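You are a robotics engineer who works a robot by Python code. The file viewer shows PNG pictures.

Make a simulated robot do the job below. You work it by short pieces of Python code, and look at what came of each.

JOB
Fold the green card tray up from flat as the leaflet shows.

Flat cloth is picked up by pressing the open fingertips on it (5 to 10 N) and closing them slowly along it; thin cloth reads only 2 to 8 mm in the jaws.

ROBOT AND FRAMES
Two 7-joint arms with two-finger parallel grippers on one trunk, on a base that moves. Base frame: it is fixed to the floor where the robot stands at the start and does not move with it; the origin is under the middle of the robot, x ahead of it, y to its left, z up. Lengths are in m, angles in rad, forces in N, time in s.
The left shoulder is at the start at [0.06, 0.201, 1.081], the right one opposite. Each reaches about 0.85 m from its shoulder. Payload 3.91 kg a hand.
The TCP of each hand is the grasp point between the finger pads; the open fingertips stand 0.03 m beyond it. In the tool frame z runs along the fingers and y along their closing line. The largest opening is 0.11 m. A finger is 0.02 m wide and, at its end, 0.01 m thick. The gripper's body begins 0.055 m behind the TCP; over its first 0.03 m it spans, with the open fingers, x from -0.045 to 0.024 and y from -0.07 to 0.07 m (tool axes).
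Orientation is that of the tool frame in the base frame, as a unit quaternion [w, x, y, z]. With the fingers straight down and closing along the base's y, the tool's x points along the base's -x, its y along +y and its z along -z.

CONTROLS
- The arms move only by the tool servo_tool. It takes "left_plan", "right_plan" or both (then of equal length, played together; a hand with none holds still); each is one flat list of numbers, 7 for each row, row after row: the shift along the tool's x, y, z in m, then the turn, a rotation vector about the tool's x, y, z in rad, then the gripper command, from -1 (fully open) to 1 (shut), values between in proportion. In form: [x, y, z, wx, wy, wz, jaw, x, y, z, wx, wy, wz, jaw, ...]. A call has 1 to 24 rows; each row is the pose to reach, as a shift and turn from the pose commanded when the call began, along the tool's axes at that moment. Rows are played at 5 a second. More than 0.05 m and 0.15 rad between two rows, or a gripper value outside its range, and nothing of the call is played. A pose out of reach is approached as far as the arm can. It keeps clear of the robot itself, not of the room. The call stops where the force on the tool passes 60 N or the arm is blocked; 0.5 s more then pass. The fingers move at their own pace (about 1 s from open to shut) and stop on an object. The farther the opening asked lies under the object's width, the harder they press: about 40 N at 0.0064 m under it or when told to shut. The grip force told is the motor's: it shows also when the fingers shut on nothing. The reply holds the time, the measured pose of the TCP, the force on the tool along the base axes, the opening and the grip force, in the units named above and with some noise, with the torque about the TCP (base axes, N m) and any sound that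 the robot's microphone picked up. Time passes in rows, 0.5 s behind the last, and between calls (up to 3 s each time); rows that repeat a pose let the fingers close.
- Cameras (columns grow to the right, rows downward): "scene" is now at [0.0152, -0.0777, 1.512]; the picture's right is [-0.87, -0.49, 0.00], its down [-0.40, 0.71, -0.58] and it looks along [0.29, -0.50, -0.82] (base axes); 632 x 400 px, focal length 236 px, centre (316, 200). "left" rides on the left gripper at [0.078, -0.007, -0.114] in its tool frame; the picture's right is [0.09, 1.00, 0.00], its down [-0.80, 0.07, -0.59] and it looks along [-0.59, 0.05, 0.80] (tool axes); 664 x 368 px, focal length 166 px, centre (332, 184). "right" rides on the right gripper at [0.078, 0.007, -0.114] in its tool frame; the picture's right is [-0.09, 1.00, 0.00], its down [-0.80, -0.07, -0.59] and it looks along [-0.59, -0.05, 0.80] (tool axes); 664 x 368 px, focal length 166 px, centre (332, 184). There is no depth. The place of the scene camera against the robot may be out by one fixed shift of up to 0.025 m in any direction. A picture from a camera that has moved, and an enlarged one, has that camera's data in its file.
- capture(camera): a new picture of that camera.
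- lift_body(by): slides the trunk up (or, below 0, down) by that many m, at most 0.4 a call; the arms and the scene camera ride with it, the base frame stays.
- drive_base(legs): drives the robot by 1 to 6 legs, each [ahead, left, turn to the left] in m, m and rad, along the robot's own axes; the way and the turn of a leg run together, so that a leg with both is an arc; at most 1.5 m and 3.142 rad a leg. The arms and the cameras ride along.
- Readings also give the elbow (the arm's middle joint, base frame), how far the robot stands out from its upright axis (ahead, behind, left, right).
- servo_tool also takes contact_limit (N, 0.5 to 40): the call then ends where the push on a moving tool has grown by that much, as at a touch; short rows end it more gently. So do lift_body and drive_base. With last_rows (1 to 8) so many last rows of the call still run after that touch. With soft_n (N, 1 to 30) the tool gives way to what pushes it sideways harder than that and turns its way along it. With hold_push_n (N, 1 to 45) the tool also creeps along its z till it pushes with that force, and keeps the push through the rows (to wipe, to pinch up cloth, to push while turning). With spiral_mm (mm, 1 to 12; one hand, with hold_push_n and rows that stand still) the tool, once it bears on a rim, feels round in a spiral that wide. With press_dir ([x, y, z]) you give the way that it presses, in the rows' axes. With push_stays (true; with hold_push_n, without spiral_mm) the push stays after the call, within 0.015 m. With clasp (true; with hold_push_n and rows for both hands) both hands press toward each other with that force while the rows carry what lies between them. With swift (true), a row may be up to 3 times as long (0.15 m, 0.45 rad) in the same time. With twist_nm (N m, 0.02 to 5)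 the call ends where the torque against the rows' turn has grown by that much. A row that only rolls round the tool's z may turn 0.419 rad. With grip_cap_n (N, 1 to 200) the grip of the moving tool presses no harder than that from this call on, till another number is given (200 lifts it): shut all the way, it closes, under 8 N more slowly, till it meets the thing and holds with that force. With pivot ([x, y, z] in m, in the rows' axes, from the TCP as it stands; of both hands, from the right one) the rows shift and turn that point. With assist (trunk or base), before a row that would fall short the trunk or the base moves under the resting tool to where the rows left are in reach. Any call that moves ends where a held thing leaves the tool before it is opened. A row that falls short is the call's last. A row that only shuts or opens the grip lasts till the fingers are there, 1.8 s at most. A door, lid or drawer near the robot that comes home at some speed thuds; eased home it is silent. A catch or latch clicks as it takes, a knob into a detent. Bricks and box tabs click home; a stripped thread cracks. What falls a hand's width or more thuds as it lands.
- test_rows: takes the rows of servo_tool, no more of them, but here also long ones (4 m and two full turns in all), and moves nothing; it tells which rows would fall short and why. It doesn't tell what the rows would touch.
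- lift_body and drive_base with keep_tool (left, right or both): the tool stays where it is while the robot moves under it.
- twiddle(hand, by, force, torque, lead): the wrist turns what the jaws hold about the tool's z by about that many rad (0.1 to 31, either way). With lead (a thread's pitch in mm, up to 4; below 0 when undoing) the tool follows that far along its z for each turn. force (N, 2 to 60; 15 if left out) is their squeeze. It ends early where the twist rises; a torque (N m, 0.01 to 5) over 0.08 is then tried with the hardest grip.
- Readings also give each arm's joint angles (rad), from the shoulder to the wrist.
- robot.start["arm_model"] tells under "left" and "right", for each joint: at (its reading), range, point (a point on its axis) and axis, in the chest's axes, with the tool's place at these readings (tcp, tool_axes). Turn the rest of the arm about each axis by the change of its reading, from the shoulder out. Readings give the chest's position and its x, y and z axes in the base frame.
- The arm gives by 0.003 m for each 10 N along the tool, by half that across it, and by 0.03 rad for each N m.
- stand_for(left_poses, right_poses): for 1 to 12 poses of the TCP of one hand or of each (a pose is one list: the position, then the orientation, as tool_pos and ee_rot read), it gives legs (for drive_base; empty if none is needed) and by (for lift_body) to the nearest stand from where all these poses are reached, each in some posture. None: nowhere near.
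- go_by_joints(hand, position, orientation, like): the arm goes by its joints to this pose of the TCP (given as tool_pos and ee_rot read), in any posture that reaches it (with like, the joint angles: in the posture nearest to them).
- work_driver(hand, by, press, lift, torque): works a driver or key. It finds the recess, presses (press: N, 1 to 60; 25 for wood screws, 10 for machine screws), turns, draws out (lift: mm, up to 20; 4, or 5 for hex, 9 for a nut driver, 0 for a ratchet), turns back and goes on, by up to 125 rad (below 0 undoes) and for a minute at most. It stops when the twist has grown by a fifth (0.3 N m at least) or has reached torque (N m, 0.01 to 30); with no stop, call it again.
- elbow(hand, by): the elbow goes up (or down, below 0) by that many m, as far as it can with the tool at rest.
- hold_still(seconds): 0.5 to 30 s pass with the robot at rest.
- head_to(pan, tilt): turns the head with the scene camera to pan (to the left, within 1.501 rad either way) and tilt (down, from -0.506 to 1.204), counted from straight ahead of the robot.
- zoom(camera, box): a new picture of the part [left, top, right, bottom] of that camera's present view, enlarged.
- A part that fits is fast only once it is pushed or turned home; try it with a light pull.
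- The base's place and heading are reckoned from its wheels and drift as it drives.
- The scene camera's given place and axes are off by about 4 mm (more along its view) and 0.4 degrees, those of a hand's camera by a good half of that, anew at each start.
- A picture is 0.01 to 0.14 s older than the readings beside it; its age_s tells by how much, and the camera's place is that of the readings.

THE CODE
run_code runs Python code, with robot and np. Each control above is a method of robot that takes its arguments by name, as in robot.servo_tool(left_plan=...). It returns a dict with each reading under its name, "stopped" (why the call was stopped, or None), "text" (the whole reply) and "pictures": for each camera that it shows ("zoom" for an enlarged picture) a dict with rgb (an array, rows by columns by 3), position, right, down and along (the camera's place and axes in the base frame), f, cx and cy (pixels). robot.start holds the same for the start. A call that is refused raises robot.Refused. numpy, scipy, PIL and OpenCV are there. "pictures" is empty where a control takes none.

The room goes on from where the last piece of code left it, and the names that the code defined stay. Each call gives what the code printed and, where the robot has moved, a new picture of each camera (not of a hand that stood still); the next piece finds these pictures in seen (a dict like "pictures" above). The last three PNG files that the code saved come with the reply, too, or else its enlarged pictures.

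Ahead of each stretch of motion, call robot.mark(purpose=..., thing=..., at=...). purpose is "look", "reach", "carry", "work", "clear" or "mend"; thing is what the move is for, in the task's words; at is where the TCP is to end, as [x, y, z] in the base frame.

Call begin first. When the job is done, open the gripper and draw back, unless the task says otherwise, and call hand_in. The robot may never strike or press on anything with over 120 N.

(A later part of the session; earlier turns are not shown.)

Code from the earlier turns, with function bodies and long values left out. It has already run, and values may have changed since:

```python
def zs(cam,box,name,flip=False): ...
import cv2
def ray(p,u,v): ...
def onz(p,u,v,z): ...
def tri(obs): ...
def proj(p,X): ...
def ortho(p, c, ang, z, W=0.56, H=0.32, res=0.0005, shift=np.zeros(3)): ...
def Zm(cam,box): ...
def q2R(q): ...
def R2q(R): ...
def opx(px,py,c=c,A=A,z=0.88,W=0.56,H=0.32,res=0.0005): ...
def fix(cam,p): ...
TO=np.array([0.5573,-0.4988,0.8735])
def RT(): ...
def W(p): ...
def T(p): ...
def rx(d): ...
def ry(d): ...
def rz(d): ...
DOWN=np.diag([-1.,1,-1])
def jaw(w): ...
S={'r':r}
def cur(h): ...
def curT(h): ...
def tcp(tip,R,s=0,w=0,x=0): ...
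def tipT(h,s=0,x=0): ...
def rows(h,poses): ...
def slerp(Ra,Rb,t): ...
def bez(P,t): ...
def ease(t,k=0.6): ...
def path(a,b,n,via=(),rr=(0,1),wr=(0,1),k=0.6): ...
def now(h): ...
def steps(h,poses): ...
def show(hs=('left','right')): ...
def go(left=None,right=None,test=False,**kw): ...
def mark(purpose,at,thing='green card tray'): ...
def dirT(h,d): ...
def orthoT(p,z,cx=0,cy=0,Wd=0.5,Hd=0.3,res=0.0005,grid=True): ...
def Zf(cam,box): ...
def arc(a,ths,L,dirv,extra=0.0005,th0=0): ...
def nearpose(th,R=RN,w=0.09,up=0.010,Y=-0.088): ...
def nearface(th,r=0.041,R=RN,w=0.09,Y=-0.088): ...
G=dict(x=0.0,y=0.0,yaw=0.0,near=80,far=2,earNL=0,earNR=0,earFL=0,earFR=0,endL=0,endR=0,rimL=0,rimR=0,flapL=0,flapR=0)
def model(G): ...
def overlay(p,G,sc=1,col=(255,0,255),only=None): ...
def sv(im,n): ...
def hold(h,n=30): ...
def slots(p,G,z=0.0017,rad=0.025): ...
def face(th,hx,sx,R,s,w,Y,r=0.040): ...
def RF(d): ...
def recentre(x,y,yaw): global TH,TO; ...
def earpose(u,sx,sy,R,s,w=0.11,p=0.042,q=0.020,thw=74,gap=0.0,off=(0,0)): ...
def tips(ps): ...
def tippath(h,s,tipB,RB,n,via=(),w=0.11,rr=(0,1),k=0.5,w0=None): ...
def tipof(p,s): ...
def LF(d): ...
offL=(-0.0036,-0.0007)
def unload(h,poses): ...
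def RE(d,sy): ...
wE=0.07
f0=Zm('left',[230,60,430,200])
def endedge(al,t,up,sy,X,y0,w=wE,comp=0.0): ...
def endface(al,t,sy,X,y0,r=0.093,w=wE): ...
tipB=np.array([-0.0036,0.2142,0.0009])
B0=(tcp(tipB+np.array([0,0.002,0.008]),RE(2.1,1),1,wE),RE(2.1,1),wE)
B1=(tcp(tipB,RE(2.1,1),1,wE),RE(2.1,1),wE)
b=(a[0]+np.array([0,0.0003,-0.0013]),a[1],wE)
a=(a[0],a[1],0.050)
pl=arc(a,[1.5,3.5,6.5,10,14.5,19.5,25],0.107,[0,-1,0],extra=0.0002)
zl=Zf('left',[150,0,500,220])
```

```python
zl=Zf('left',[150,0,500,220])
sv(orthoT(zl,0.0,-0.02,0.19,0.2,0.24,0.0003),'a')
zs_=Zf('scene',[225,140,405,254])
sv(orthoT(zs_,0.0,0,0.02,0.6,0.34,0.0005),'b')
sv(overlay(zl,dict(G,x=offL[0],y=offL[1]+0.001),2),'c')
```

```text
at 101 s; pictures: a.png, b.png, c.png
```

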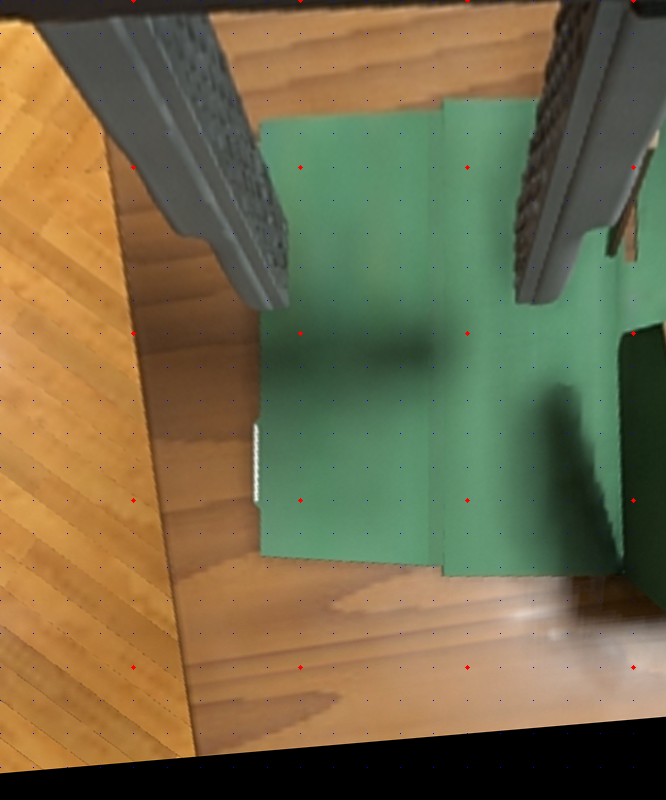

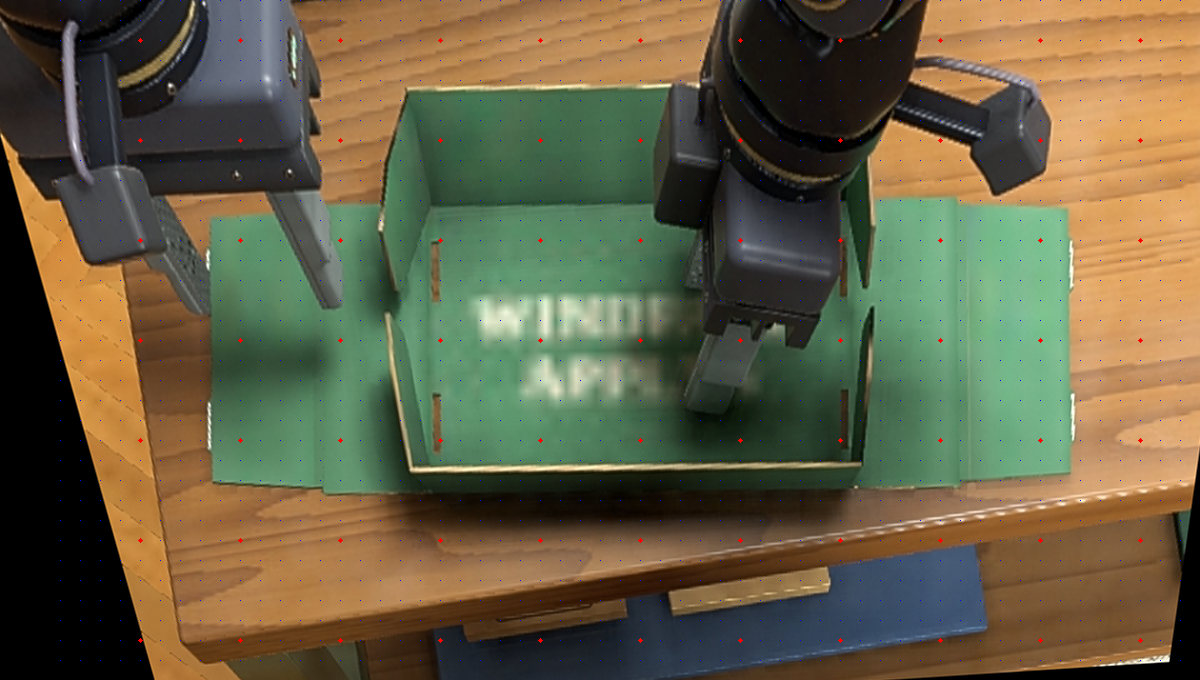

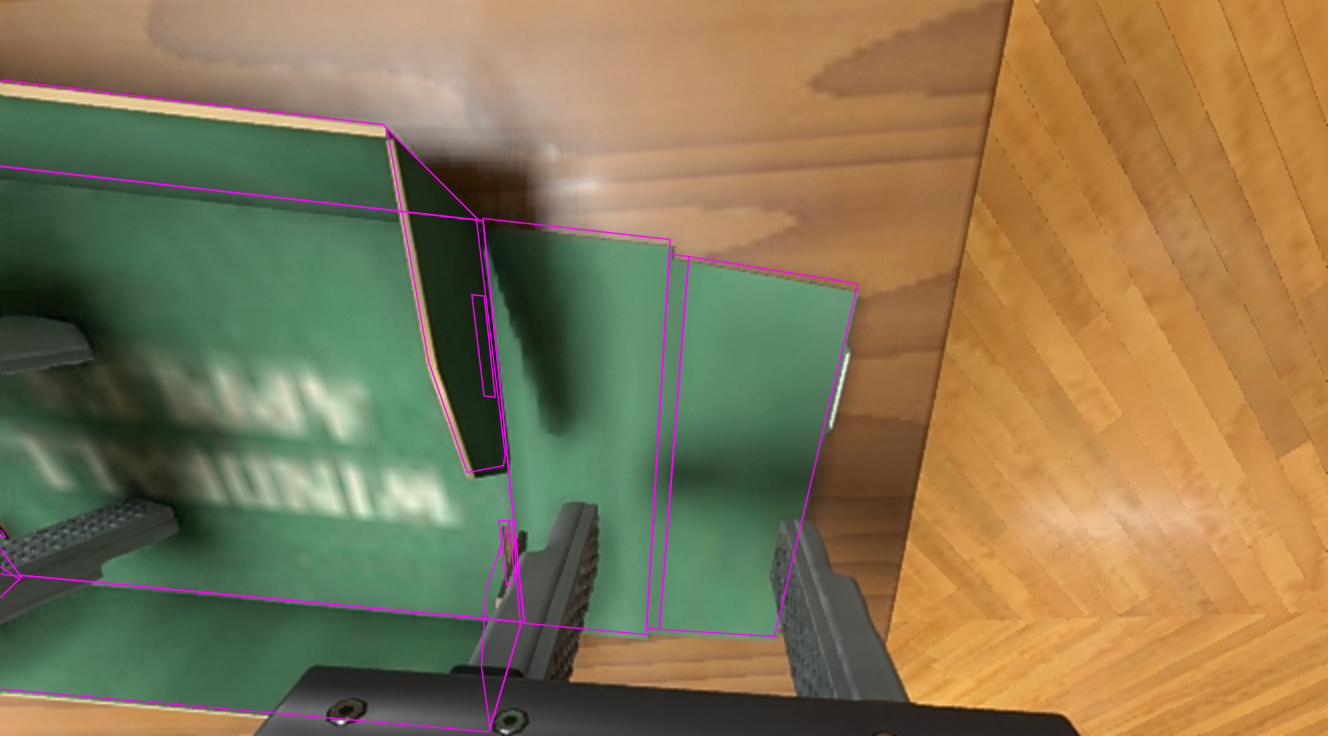

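```python
P0=(tcp([-0.040,0.274,0.008],RE(28,1),1,wE),RE(28,1),wE)
a=now('left')
pl=path(a,P0,9,via=[P0[0]+np.array([0.01,-0.02,0.045])],rr=(0,0.7),wr=(0,0.5),k=0.4)
b=now('right')
b1=(b[0]+np.array([-0.0005,-0.0005,0.0062]),b[1],0.05)
b2=(b1[0]+np.array([-0.037,0.048,0]),b[1],0.05)
pr=[b1,b1]+path(b1,b2,7)
tips(pl); go(pl,pr,test=True)
mark('carry',b2[0])
go(pl,pr,grip_cap_n=200)
zl=Zf('left',[100,0,500,220]); zs_=Zf('scene',[215,140,395,254])
sv(orthoT(zl,0.0017,-0.04,0.2,0.24,0.24,0.0003),'a')
sv(orthoT(zs_,0.0,0,0.02,0.6,0.34,0.0005),'b')
print(slots(zl,dict(G,x=-0.04,y=0.046)))
```

```text
[-0.009  0.205  0.046] [-0.009  0.151  0.051]
[-0.014  0.218  0.046] [-0.014  0.16   0.056]
[-0.019  0.23   0.045] [-0.019  0.169  0.061]
[-0.024  0.242  0.042] [-0.024  0.178  0.064]
[-0.029  0.252  0.036] [-0.029  0.187  0.064]
[-0.033  0.258  0.03 ] [-0.033  0.196  0.061]
[-0.036  0.265  0.022] [-0.036  0.203  0.055]
[-0.038  0.27   0.015] [-0.038  0.209  0.048]
[-0.04   0.274  0.008] [-0.04   0.212  0.041]
[(np.float64(0.0142), np.float64(0.079)), (np.float64(0.0112), np.float64(0.0))]
every row is in reach
left tip [-38.4 242.8  25.3] w 0.07 g 0.1 F [ 0.1  0.3 -0.4] M [-0.01 -0.01 -0.01] z [-0.001 -0.469 -0.883] y [ 0.005  0.883 -0.469]
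right tip [-37.5  12.4   4.2] w 0.0499 g 0.0 F [ 0.8 -3.3 11.3] M [-0.12  0.05  0.04] z [ 0.002  0.252 -0.968] y [-1.    -0.003 -0.002]
t 103.6 stopped None ["left joints allow a turn about the tool's z of: [3.491, -4.189]", "right joints allow a turn about the tool's z of: [5.061, -2.793]"]
{}
at 104 s; pictures: scene, right, left, a.png, b.png
```

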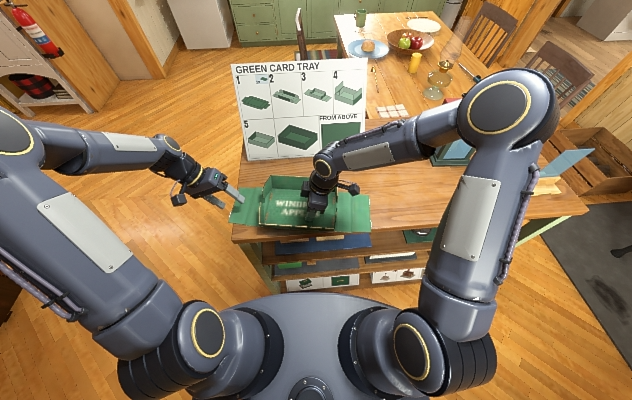

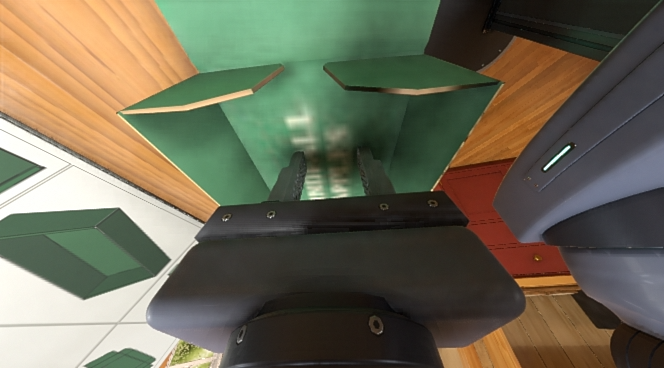

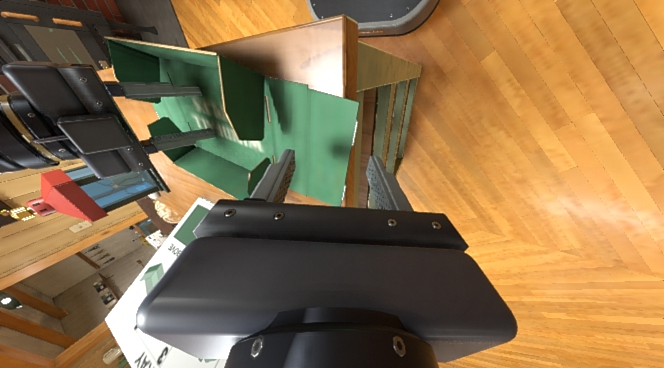

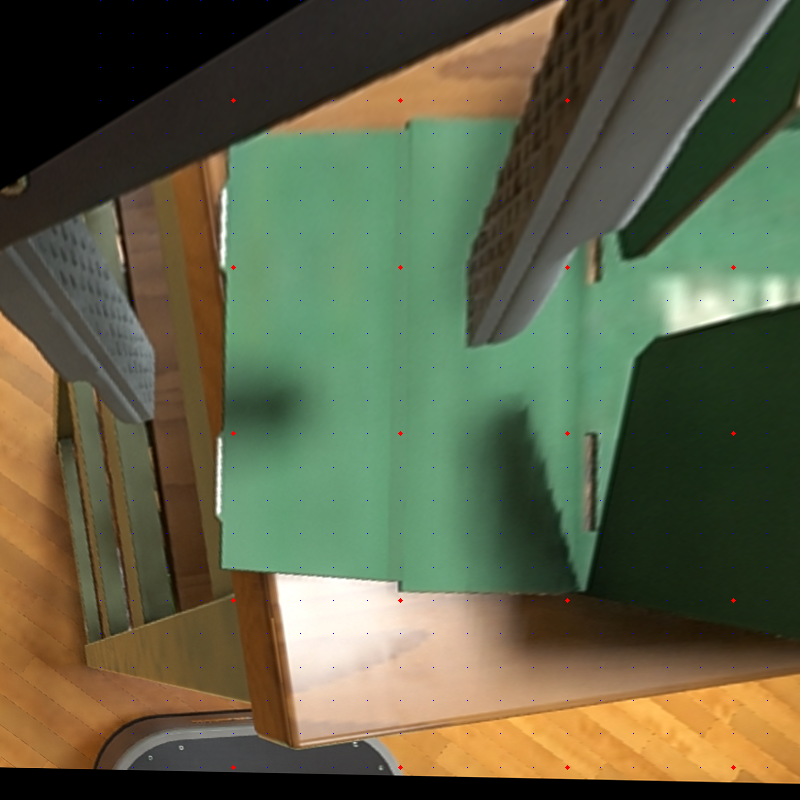

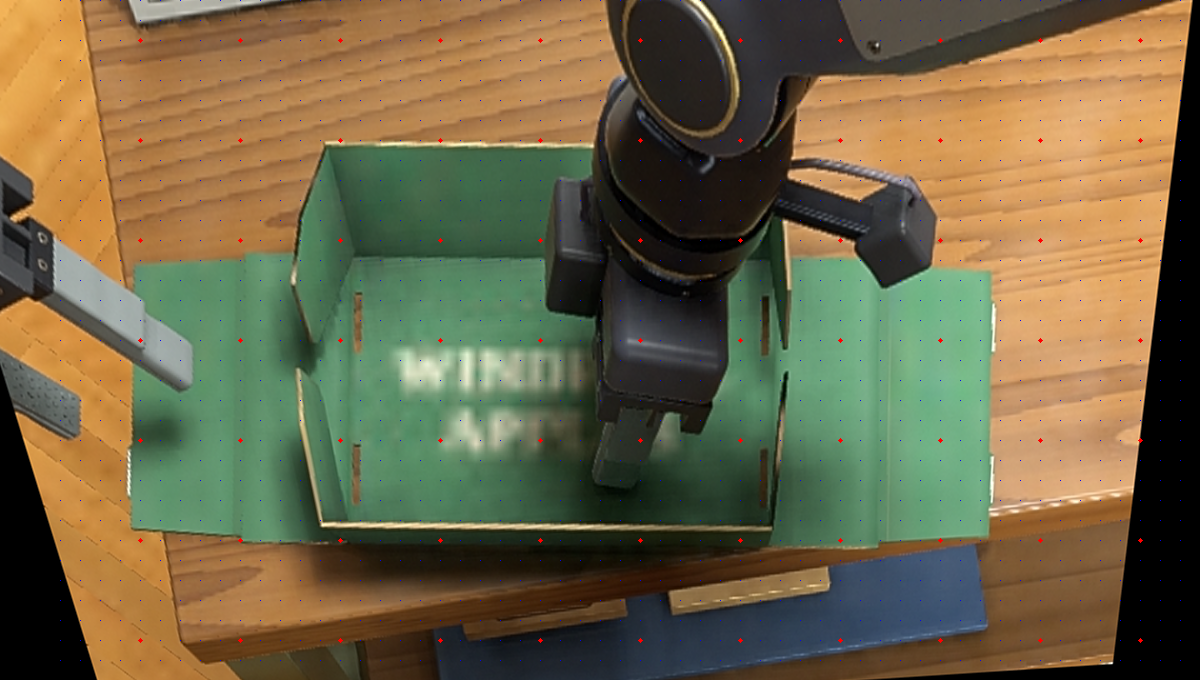

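```python
hold('right',25)
recentre(-0.0295,0.0418,-1.1)
XL=-0.010;yL=0.1040
def hookpose(al,t,up,sy,X,y0,w=wE,gap=0.0):
    p=endedge(al,t,up,sy,X,y0,w); return (p[0]+np.array([0,sy*gap,0]),p[1],w)
H0=hookpose(0,35,0.009,1,XL,yL,gap=0.003)
a=now('left')
pl=path(a,H0,4,via=[H0[0]+np.array([0,0.012,-0.002])])
tips(pl)
mark('reach',H0[0])
go(left=pl)
print(tipT('left',1))
zl=Zf('left',[230,60,430,220]); sv(overlay(zl,G,2),'a')
print(slots(zl,G))
```

```text
right tip [-37.5  12.4   3.9] w 0.0499 g 0.0 F [ 0.8 -7.  26.9] M [-0.21  0.22  0.03] z [ 0.002  0.252 -0.968] y [-1.    -0.003 -0.002]
t 104.6 stopped None ["right joints allow a turn about the tool's z of: [5.061, -2.793]"]
[-0.012  0.228  0.003] [-0.012  0.167  0.037]
[-0.011  0.222 -0.004] [-0.01   0.163  0.033]
[-0.01   0.215 -0.007] [-0.01   0.157  0.031]
[-0.01   0.209 -0.007] [-0.01   0.152  0.033]
left tip [ -9.2 180.7  13.3] w 0.07 g 0.1 F [ 1.  -0.1  0.4] M [-0.01  0.02 -0.02] z [-0.    -0.576 -0.817] y [-0.006  0.817 -0.576]
t 105.9 stopped None ["left joints allow a turn about the tool's z of: [3.491, -4.189]"]
[-0.00941728  0.2093504  -0.00688738]
{'slotL-1': (np.float64(-0.0366), np.float64(0.0989), np.float64(0.0282))}
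at 106 s; pictures: scene, left, a.png
```

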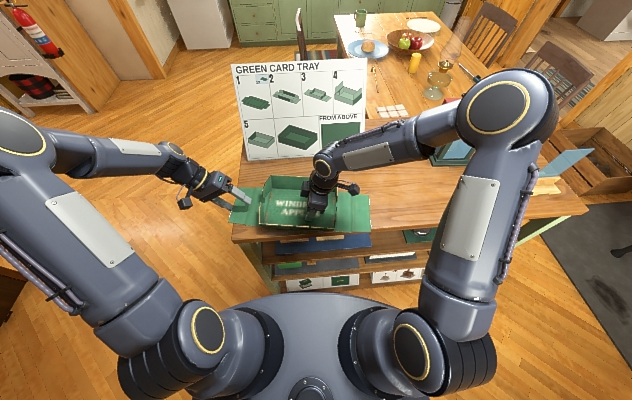

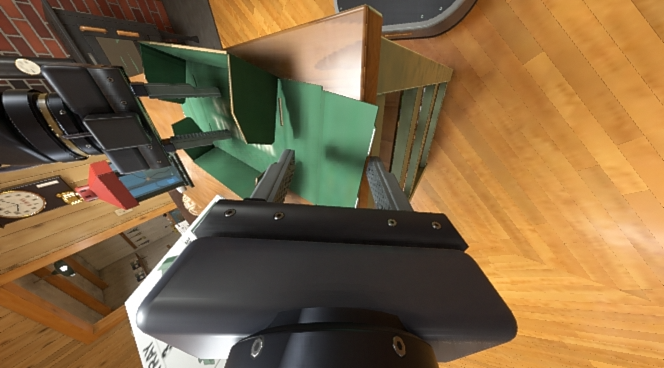

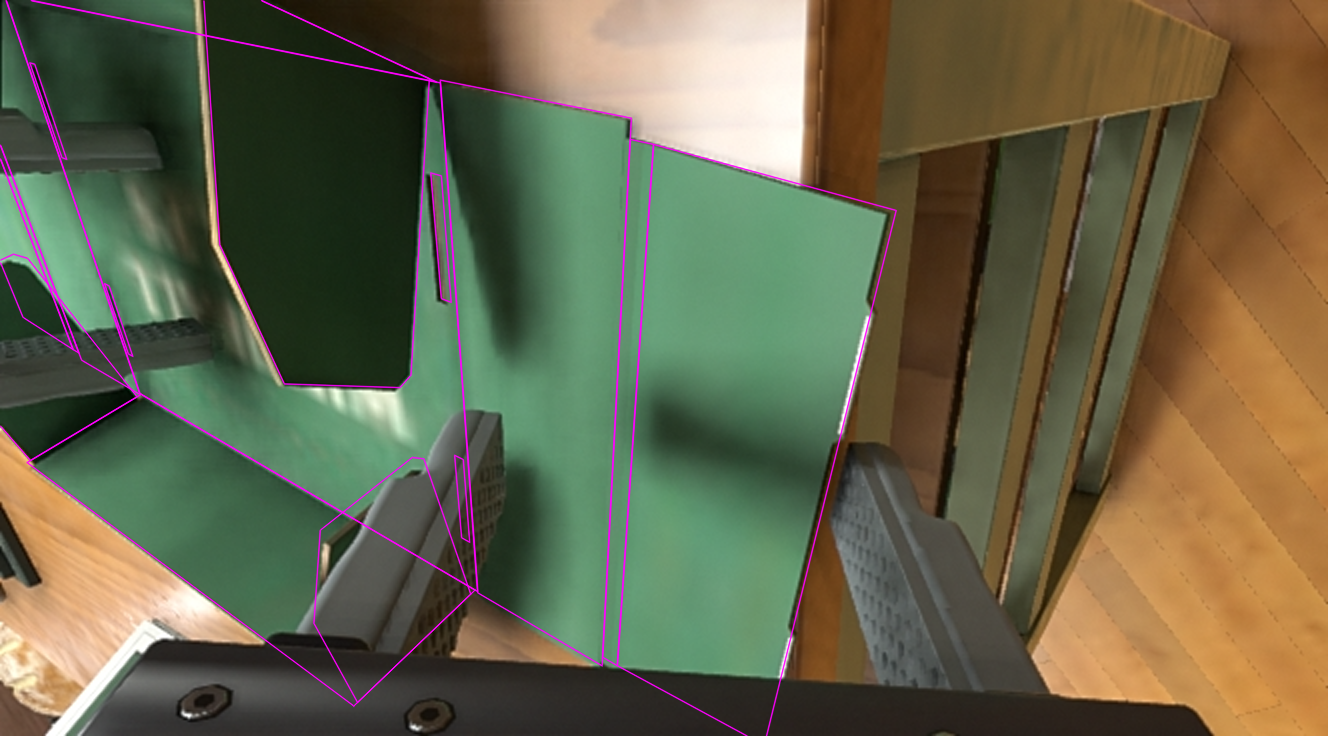

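```python
yL=0.1024
pl=[endedge(al,35,up,1,XL,yL) for al,up in ((0.5,0.006),(4,0.0085),(10,0.011),(17,0.013),(25,0.014))]
tips(pl)
mark('work',pl[-1][0])
go(left=pl)
print(tipT('left',1))
zl=Zf('left',[200,40,460,220]); sv(overlay(zl,dict(G,y=-0.0013,endL=20,rimL=5,flapL=5),2),'a')
```

```text
[-0.01   0.206 -0.004] [-0.01   0.149  0.036]
[-0.01   0.205  0.001] [-0.01   0.147  0.041]
[-0.01   0.202  0.01 ] [-0.01   0.145  0.05 ]
[-0.01   0.198  0.021] [-0.01   0.141  0.061]
[-0.01   0.192  0.034] [-0.01   0.135  0.074]
left tip [-11.6 164.1  53.4] w 0.0701 g 0.6 F [-0.1  1.6 -0.2] M [ 0.03 -0.02 -0.01] z [ 0.002 -0.572 -0.821] y [ 0.001  0.821 -0.572]
t 107.2 stopped None ["left joints allow a turn about the tool's z of: [3.665, -4.189]"]
[-0.01155087  0.19283872  0.03335063]
at 107 s; pictures: scene, left, a.png
```

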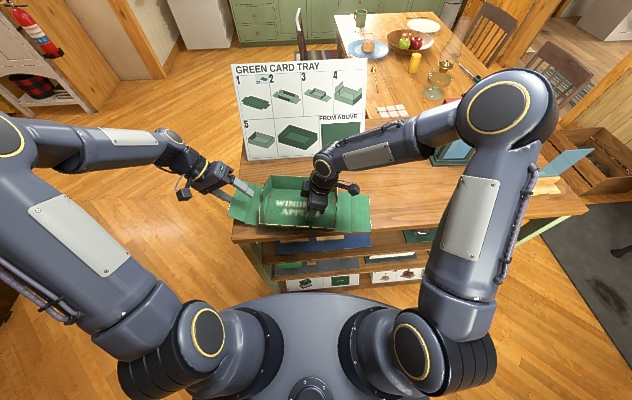

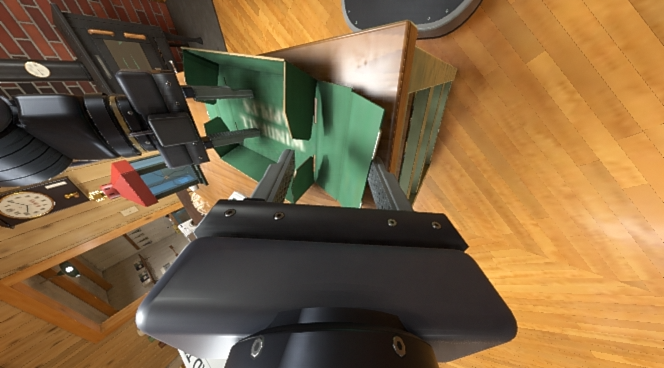

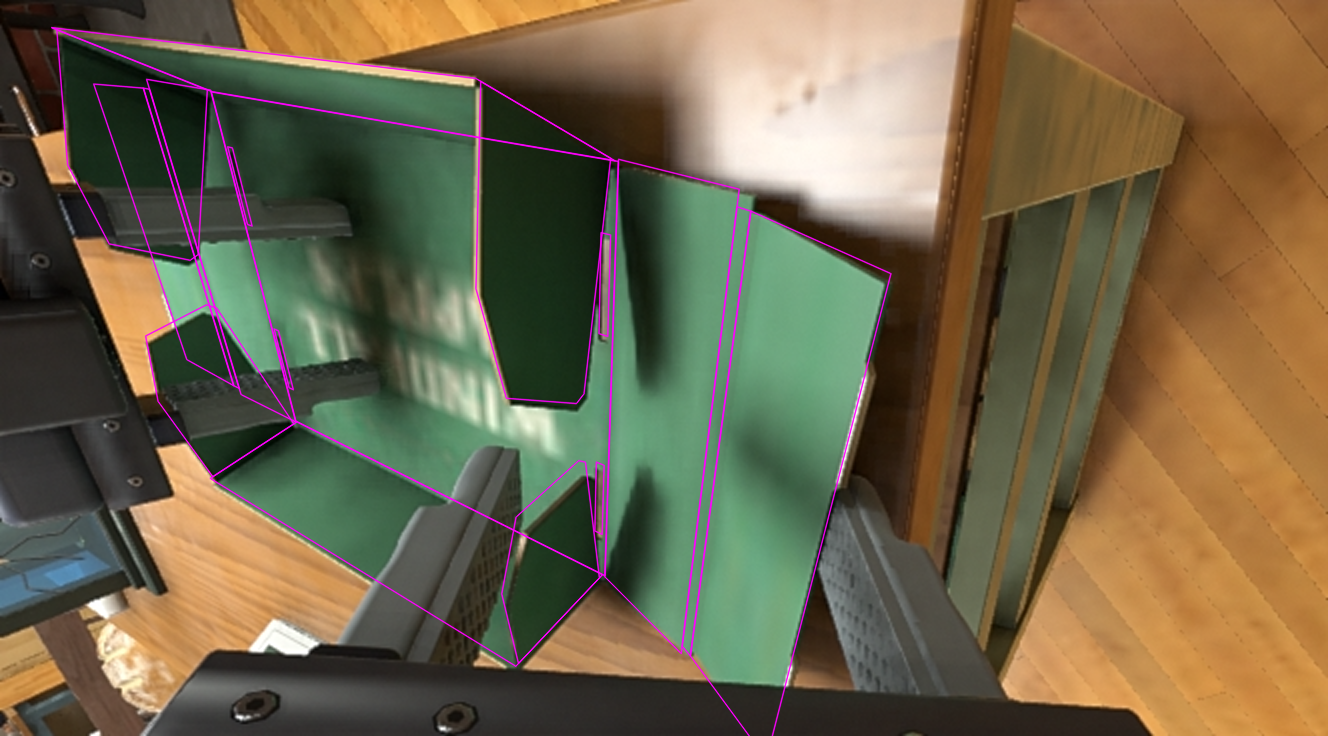

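```python
yL=0.1032
pl=[endedge(al,t,up,1,XL,yL) for al,t,up in ((32,34,0.015),(42,31,0.016),(53,27,0.016))]+[endface(al,t,1,XL,yL,r=0.092) for al,t in ((65,22),(77,17),(88,13),(96,10),(100,9))]
mark('work',pl[-1][0])
go(left=pl); show(['right'])
print(tipT('left',1))
zl=Zf('left',[150,0,500,220])
sv(overlay(zl,dict(G,y=-0.001,endL=93,rimL=6,flapL=6,earNL=93,earFL=93),2),'a')
sv(Zf('scene',[225,150,385,250])['rgb'],'b')
```

```text
left tip [-10.5  53.4  97.9] w 0.0701 g 0.7 F [ 0.1  0.8 -0.4] M [ 0.04  0.01 -0.01] z [-0.001 -0.154 -0.988] y [-0.005  0.988 -0.154]
t 109.3 stopped None ["left joints allow a turn about the tool's z of: [4.014, -3.665]"]
right tip [ -7.5 -29.4   4. ] w 0.0499 g 0.0 F [ 2.1 -5.8 26. ] M [-0.24  0.21  0.05] z [-0.003  0.252 -0.968] y [-1.    -0.023 -0.003]
t 109.3 stopped None ["left joints allow a turn about the tool's z of: [4.014, -3.665]"]
[-0.0106384   0.08802267  0.09244691]
at 109 s; pictures: scene, left, a.png, b.png
```

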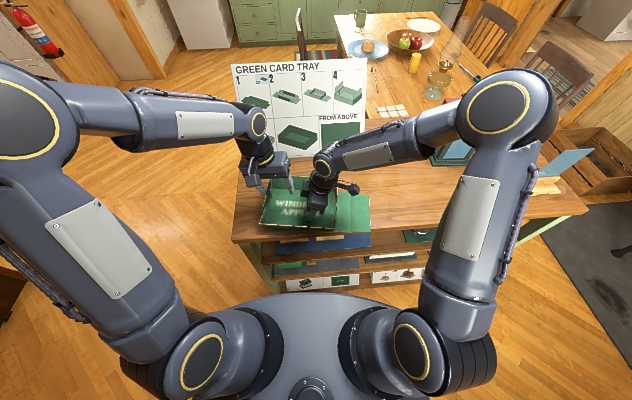

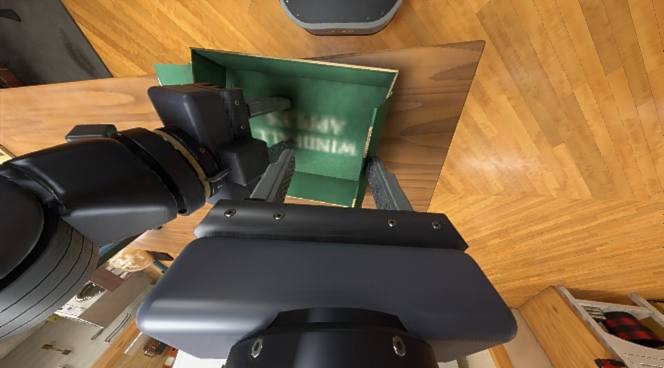

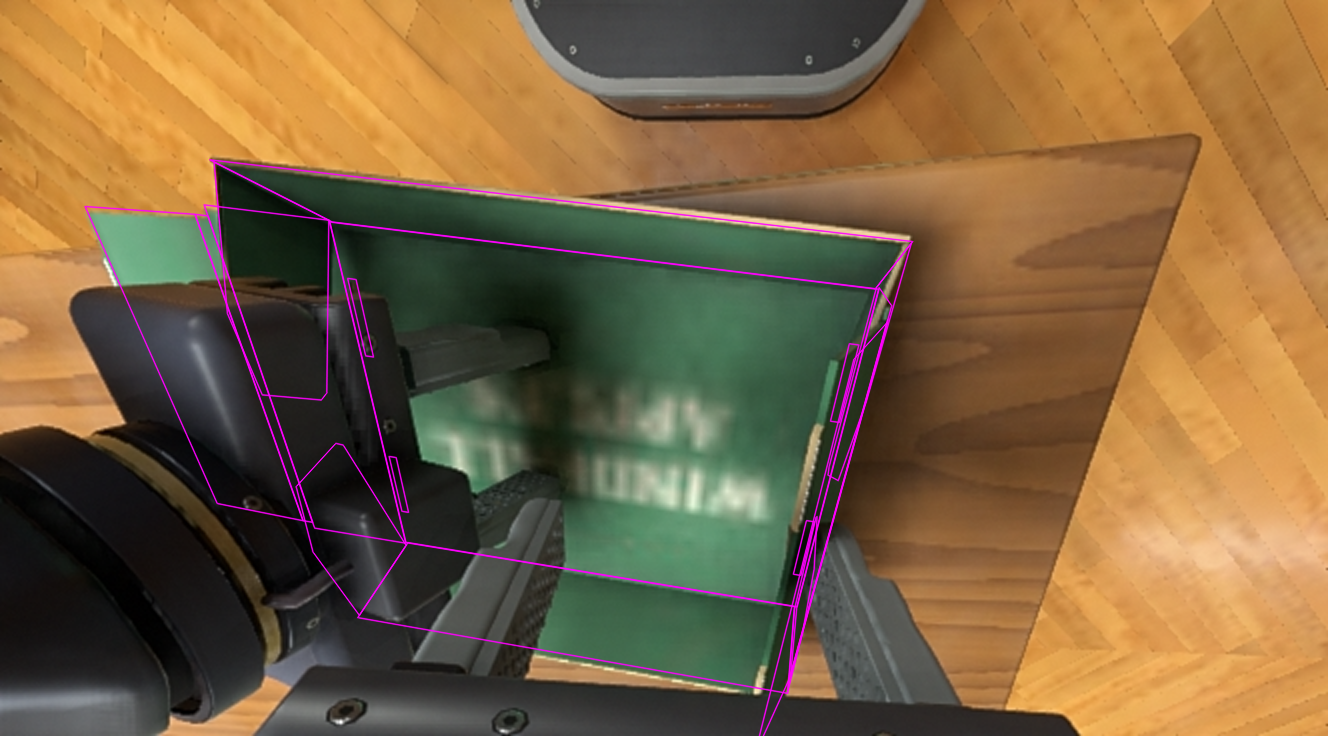

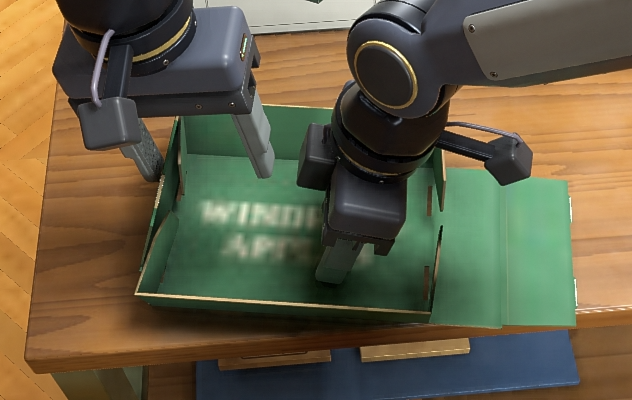

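```python
RLh=rx(-9)@rz(-90)@DOWN
a=now('left')
r1=endface(86,12,1,XL,yL,r=0.095); r2=endface(72,14,1,XL,yL,r=0.103)
r3=(r2[0]+np.array([0.002,0.006,0.016]),r2[1],wE)
Hl=(tcp([0.0,0.048,0.0065],RLh),RLh,0.05)
pl=[r1,r2,r3]+path(r3,Hl,15,via=[r3[0]+np.array([0.004,-0.02,0.015]),Hl[0]+np.array([0,0.012,0.12]),Hl[0]+np.array([0,0,0.07])],rr=(0,0.8),wr=(0,0.5),k=0.3)
tips(pl); go(left=pl,test=True)
```

```text
[-0.01   0.111  0.096] [-0.01   0.042  0.11 ]
[-0.01   0.136  0.099] [-0.01   0.068  0.115]
[-0.008  0.142  0.115] [-0.008  0.074  0.131]
[-0.003  0.136  0.118] [-0.011  0.071  0.134]
[0.001 0.13  0.12 ] [-0.014  0.068  0.135]
[0.006 0.122 0.122] [-0.017  0.065  0.135]
[0.01  0.113 0.122] [-0.019  0.062  0.133]
[0.013 0.103 0.12 ] [-0.021  0.059  0.13 ]
[0.016 0.093 0.116] [-0.022  0.056  0.125]
[0.018 0.084 0.11 ] [-0.023  0.054  0.117]
[0.02  0.075 0.102] [-0.024  0.052  0.107]
[0.022 0.068 0.091] [-0.024  0.05   0.095]
[0.024 0.061 0.079] [-0.025  0.049  0.081]
[0.024 0.055 0.065] [-0.025  0.049  0.066]
[0.025 0.05  0.051] [-0.025  0.05   0.051]
[0.025 0.049 0.035] [-0.025  0.049  0.035]
[0.025 0.048 0.02 ] [-0.025  0.048  0.02 ]
[0.025 0.048 0.006] [-0.025  0.048  0.006]
[(np.float64(0.0267), np.float64(0.141))]
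every row is in reach
at 109 s; pictures: scene
```

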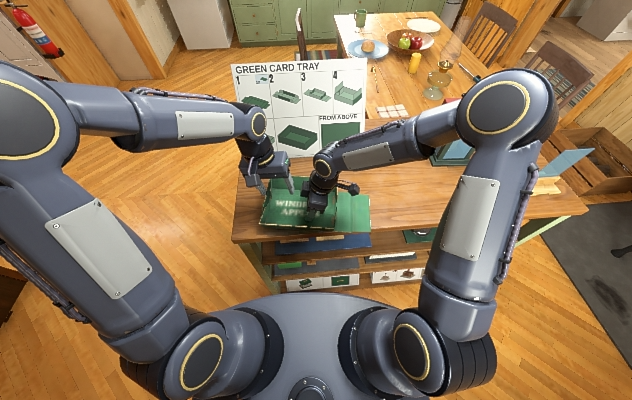

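```python
mark('reach',Hl[0])
go(left=pl)
a=now('left')
go(left=[(a[0]-np.array([0,0,0.0012*min(i+1,2)]),a[1],0.05) for i in range(5)],hold_push_n=25,press_dir=dirT('left',[0,0,-1]),push_stays=True)
zl=Zf('left',[130,0,530,220]); zr=Zf('right',[130,0,530,220])
G.update(endL=45,rimL=5,flapL=5)
sv(overlay(zl,G,1),'a'); sv(overlay(zr,G,2),'b')
sv(Zf('scene',[225,150,385,250])['rgb'],'c')
print(slots(zl,G),slots(zr,G))
```

```text
left tip [ 0.6 45.8  4.9] w 0.0502 g 0.0 F [0.1 0.2 0.4] M [0.   0.   0.01] z [-0.002 -0.161 -0.987] y [ 1.    -0.    -0.002]
t 113.2 stopped None ["left joints allow a turn about the tool's z of: [2.443, -5.236]"]
left tip [ 0.8 47.1  3.1] w 0.0502 g 0.0 F [-4.8  0.9 25.4] M [0.13 0.2  0.03] z [ 0.001 -0.159 -0.987] y [1.    0.    0.001]
t 114.3 stopped None ["left joints allow a turn about the tool's z of: [2.443, -5.236]"]
{'slotL1': (np.float64(0.0552), np.float64(0.085), np.float64(0.0338))} {}
at 114 s; pictures: scene, left, a.png, b.png, c.png
```

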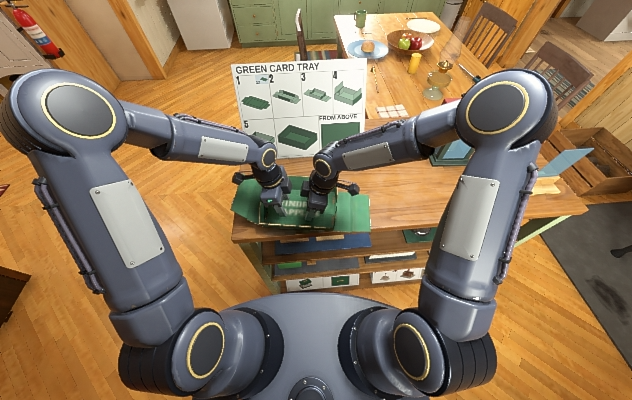

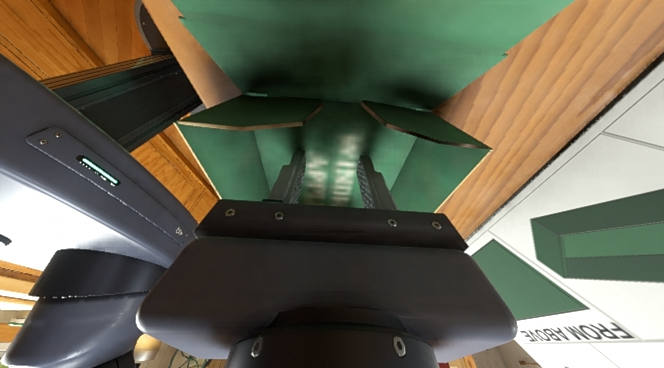

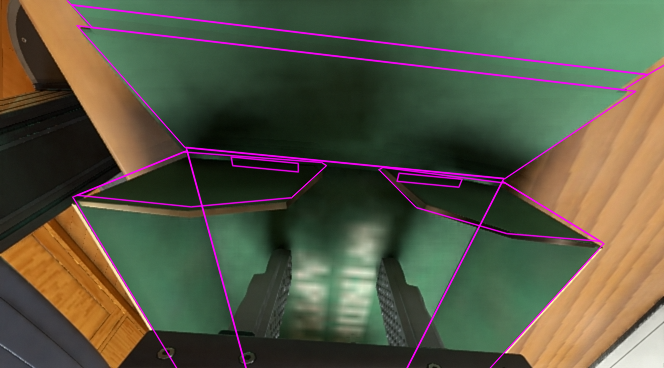

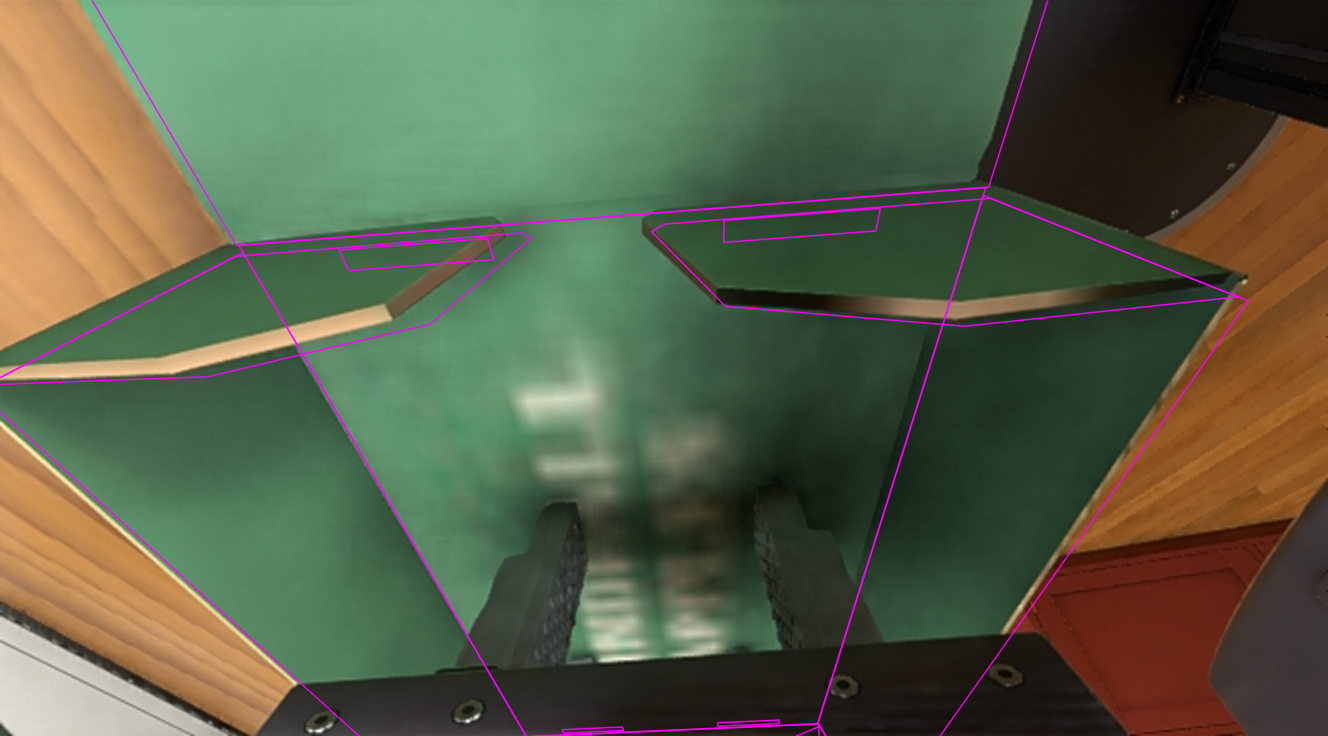

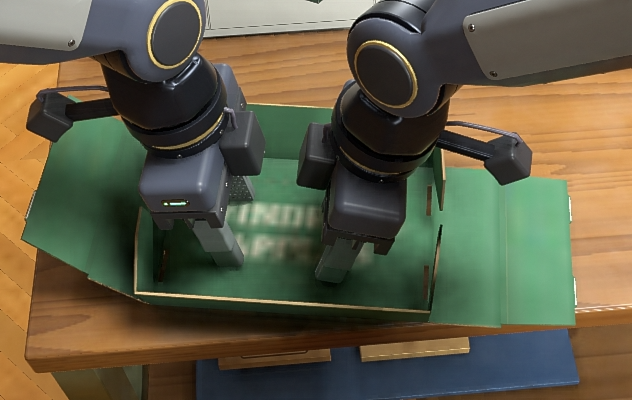

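```python
def backpose(X,Y,z,t,sy,w):
    R=RE(t,sy); return (np.array([X,Y,z])-R@np.array([0,-sy*(w/2+0.01),0.03]),R,w)
w0=0.004
Q0=backpose(-0.068,-0.224,0.008,35,-1,w0)
a=now('right')
pr=path(a,Q0,18,via=[a[0]+np.array([0,-0.015,0.13]),(-0.05,-0.21,0.16),Q0[0]+np.array([0,-0.012,0.04])],rr=(0.15,1),wr=(0.0,0.5),k=0.3)
tips(pr); go(right=unload('right',pr),test=True)
```

```text
[-0.031 -0.034  0.024] [ 0.015 -0.033  0.024]
[-0.03  -0.041  0.044] [ 0.011 -0.04   0.044]
[-0.029 -0.051  0.061] [ 0.006 -0.052  0.061]
[-0.031 -0.064  0.077] [-0.001 -0.067  0.076]
[-0.033 -0.081  0.089] [-0.009 -0.085  0.087]
[-0.035 -0.1    0.096] [-0.017 -0.105  0.094]
[-0.038 -0.12   0.1  ] [-0.026 -0.125  0.097]
[-0.042 -0.142  0.099] [-0.035 -0.146  0.097]
[-0.046 -0.163  0.094] [-0.043 -0.165  0.093]
[-0.052 -0.181  0.086] [-0.049 -0.184  0.085]
[-0.057 -0.198  0.076] [-0.054 -0.2    0.075]
[-0.061 -0.211  0.065] [-0.058 -0.214  0.063]
[-0.064 -0.221  0.052] [-0.062 -0.224  0.05 ]
[-0.066 -0.228  0.04 ] [-0.065 -0.231  0.038]
[-0.068 -0.232  0.028] [-0.067 -0.236  0.026]
[-0.068 -0.234  0.018] [-0.068 -0.237  0.016]
[-0.068 -0.234  0.009] [-0.068 -0.237  0.007]
[-0.068 -0.232  0.002] [-0.068 -0.235 -0.   ]
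[(np.float64(0.0301), np.float64(0.114))]
every row is in reach
at 114 s; pictures: scene
```

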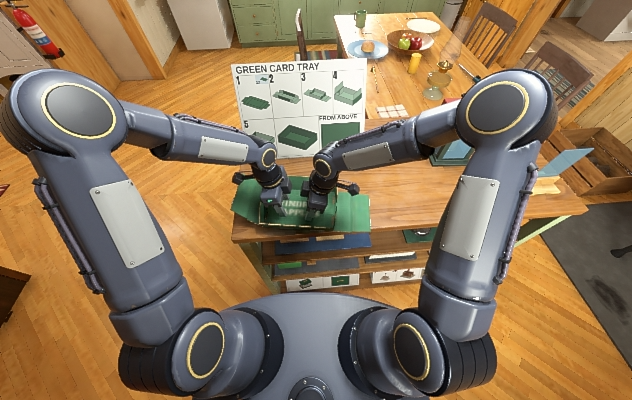

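```python
pr=path(a,Q0,17,via=[a[0]+np.array([0,-0.012,0.12]),(-0.05,-0.21,0.135),Q0[0]+np.array([0,-0.012,0.035])],rr=(0.15,1),wr=(0.0,0.5),k=0.3)
mark('reach',Q0[0])
go(right=unload('right',pr))
def backpt(h,sy):
    p,R=curT(h); return p+R@np.array([0,-sy*(S['r'][h+'_width']/2+0.01),0.03])
print(backpt('right',-1))
zr=Zf('right',[220,60,480,220])
sv(overlay(zr,G,2),'a'); sv(orthoT(zr,0.0017,-0.04,-0.19,0.16,0.12,0.0002),'b')
```

```text
right tip [ -67.6 -233.8    2.5] w 0.0046 g 0.0 F [-0.2 -0.   0.7] M [ 0.01  0.03 -0.03] z [-0.001  0.578 -0.816] y [-0.001  0.816  0.578]
t 118.8 stopped None ["right joints allow a turn about the tool's z of: [4.363, -3.84]"]
[-0.06758055 -0.22377989  0.0096125 ]
at 119 s; pictures: scene, right, a.png, b.png
```

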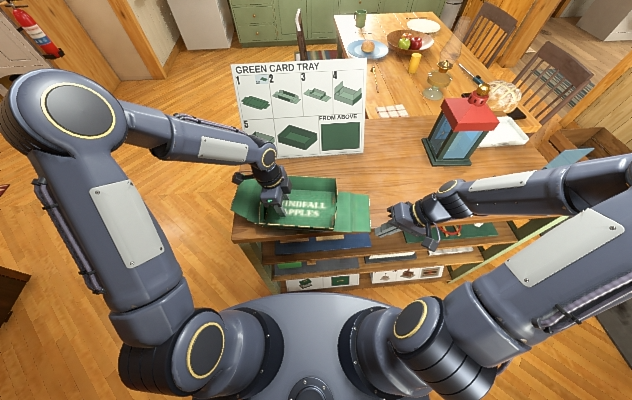

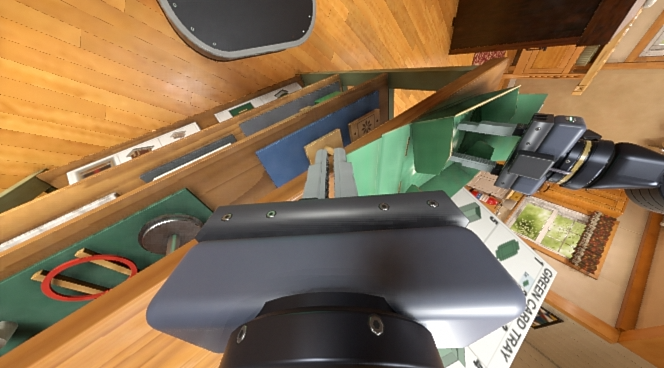

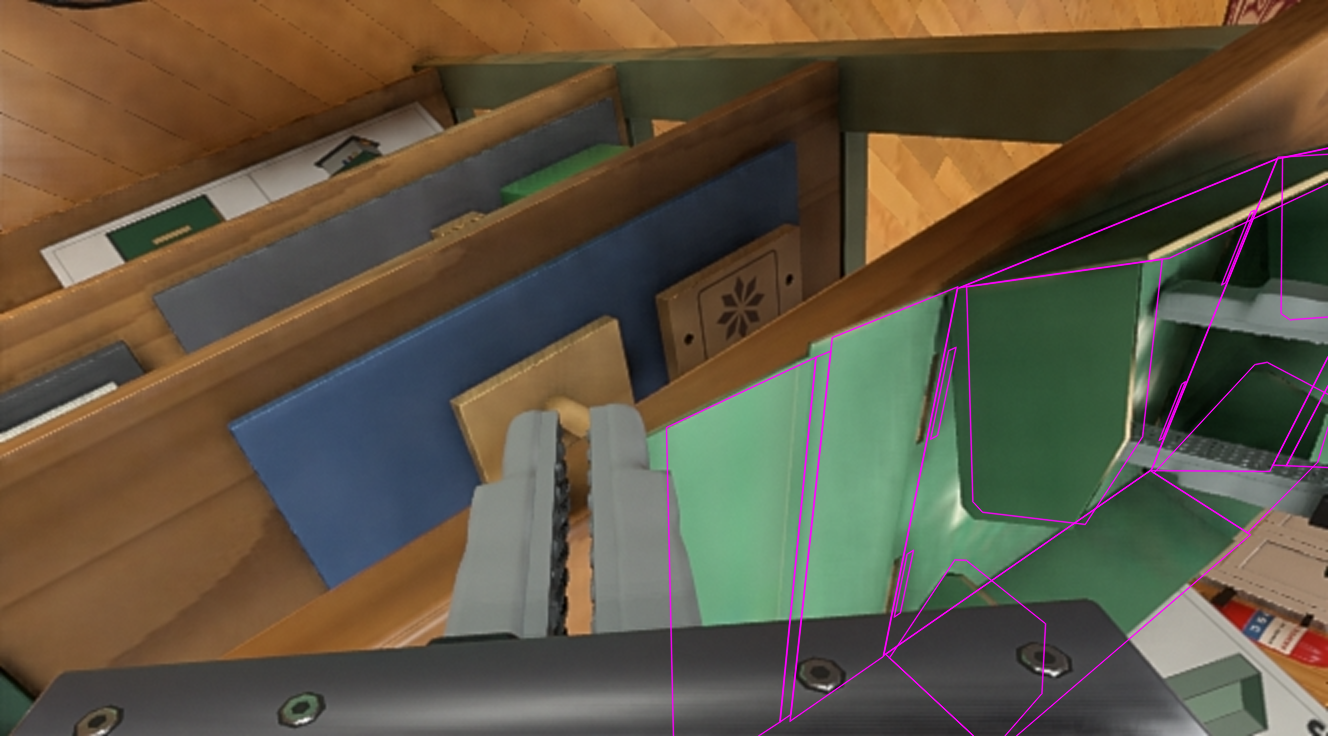

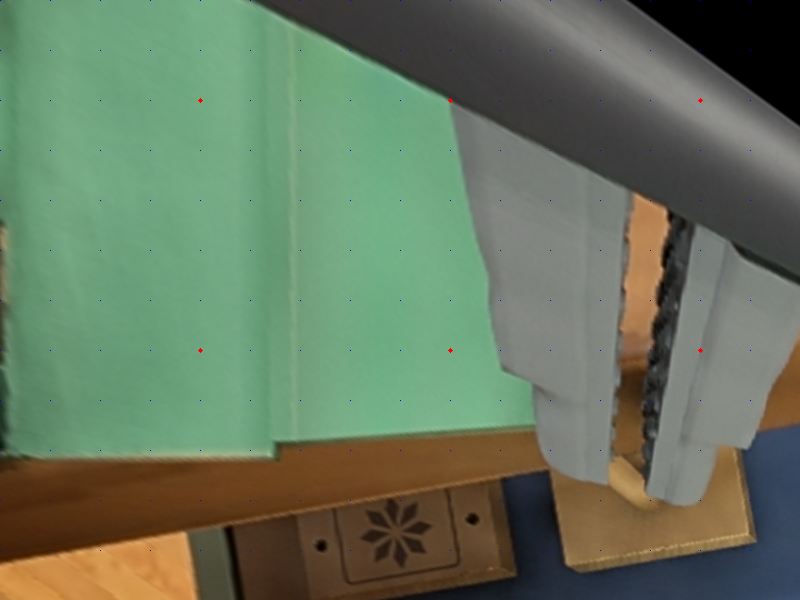

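```python
def fingers(h):
    p,R=curT(h); w=S['r'][h+'_width']; out=[]
    for s in (1,-1):
        for zz in (0.03,):
            out.append(np.array([p+R@np.array([x,s*(w/2+y),zz]) for x,y in ((0.01,0),(0.01,0.01),(-0.01,0.01),(-0.01,0))]))
        out.append(np.array([p+R@np.array([x,s*(w/2),zz]) for x,zz in ((0.01,0.03),(0.01,-0.03),(-0.01,-0.03),(-0.01,0.03))]))
    return out
def drawp(im,p,polys,sc,col=(255,255,0)):
    for v in polys:
        uv=proj(p,v@RT().T+TO)*sc-0.5
        cv2.polylines(im,[np.round(uv*16).astype(np.int32)],True,col,1,cv2.LINE_AA,4)
    return im
z1=Zf('scene',[325,185,415,245])
sv(drawp(overlay(z1,G,2),z1,fingers('right'),2),'a')
z2=Zf('scene',[225,150,385,250])
sv(drawp(overlay(z2,G,2),z2,fingers('left'),2),'b')
sv(drawp(overlay(zr,G,2),zr,fingers('right')+fingers('left'),2),'c')
```

```text
at 119 s; pictures: a.png, b.png, c.png
```

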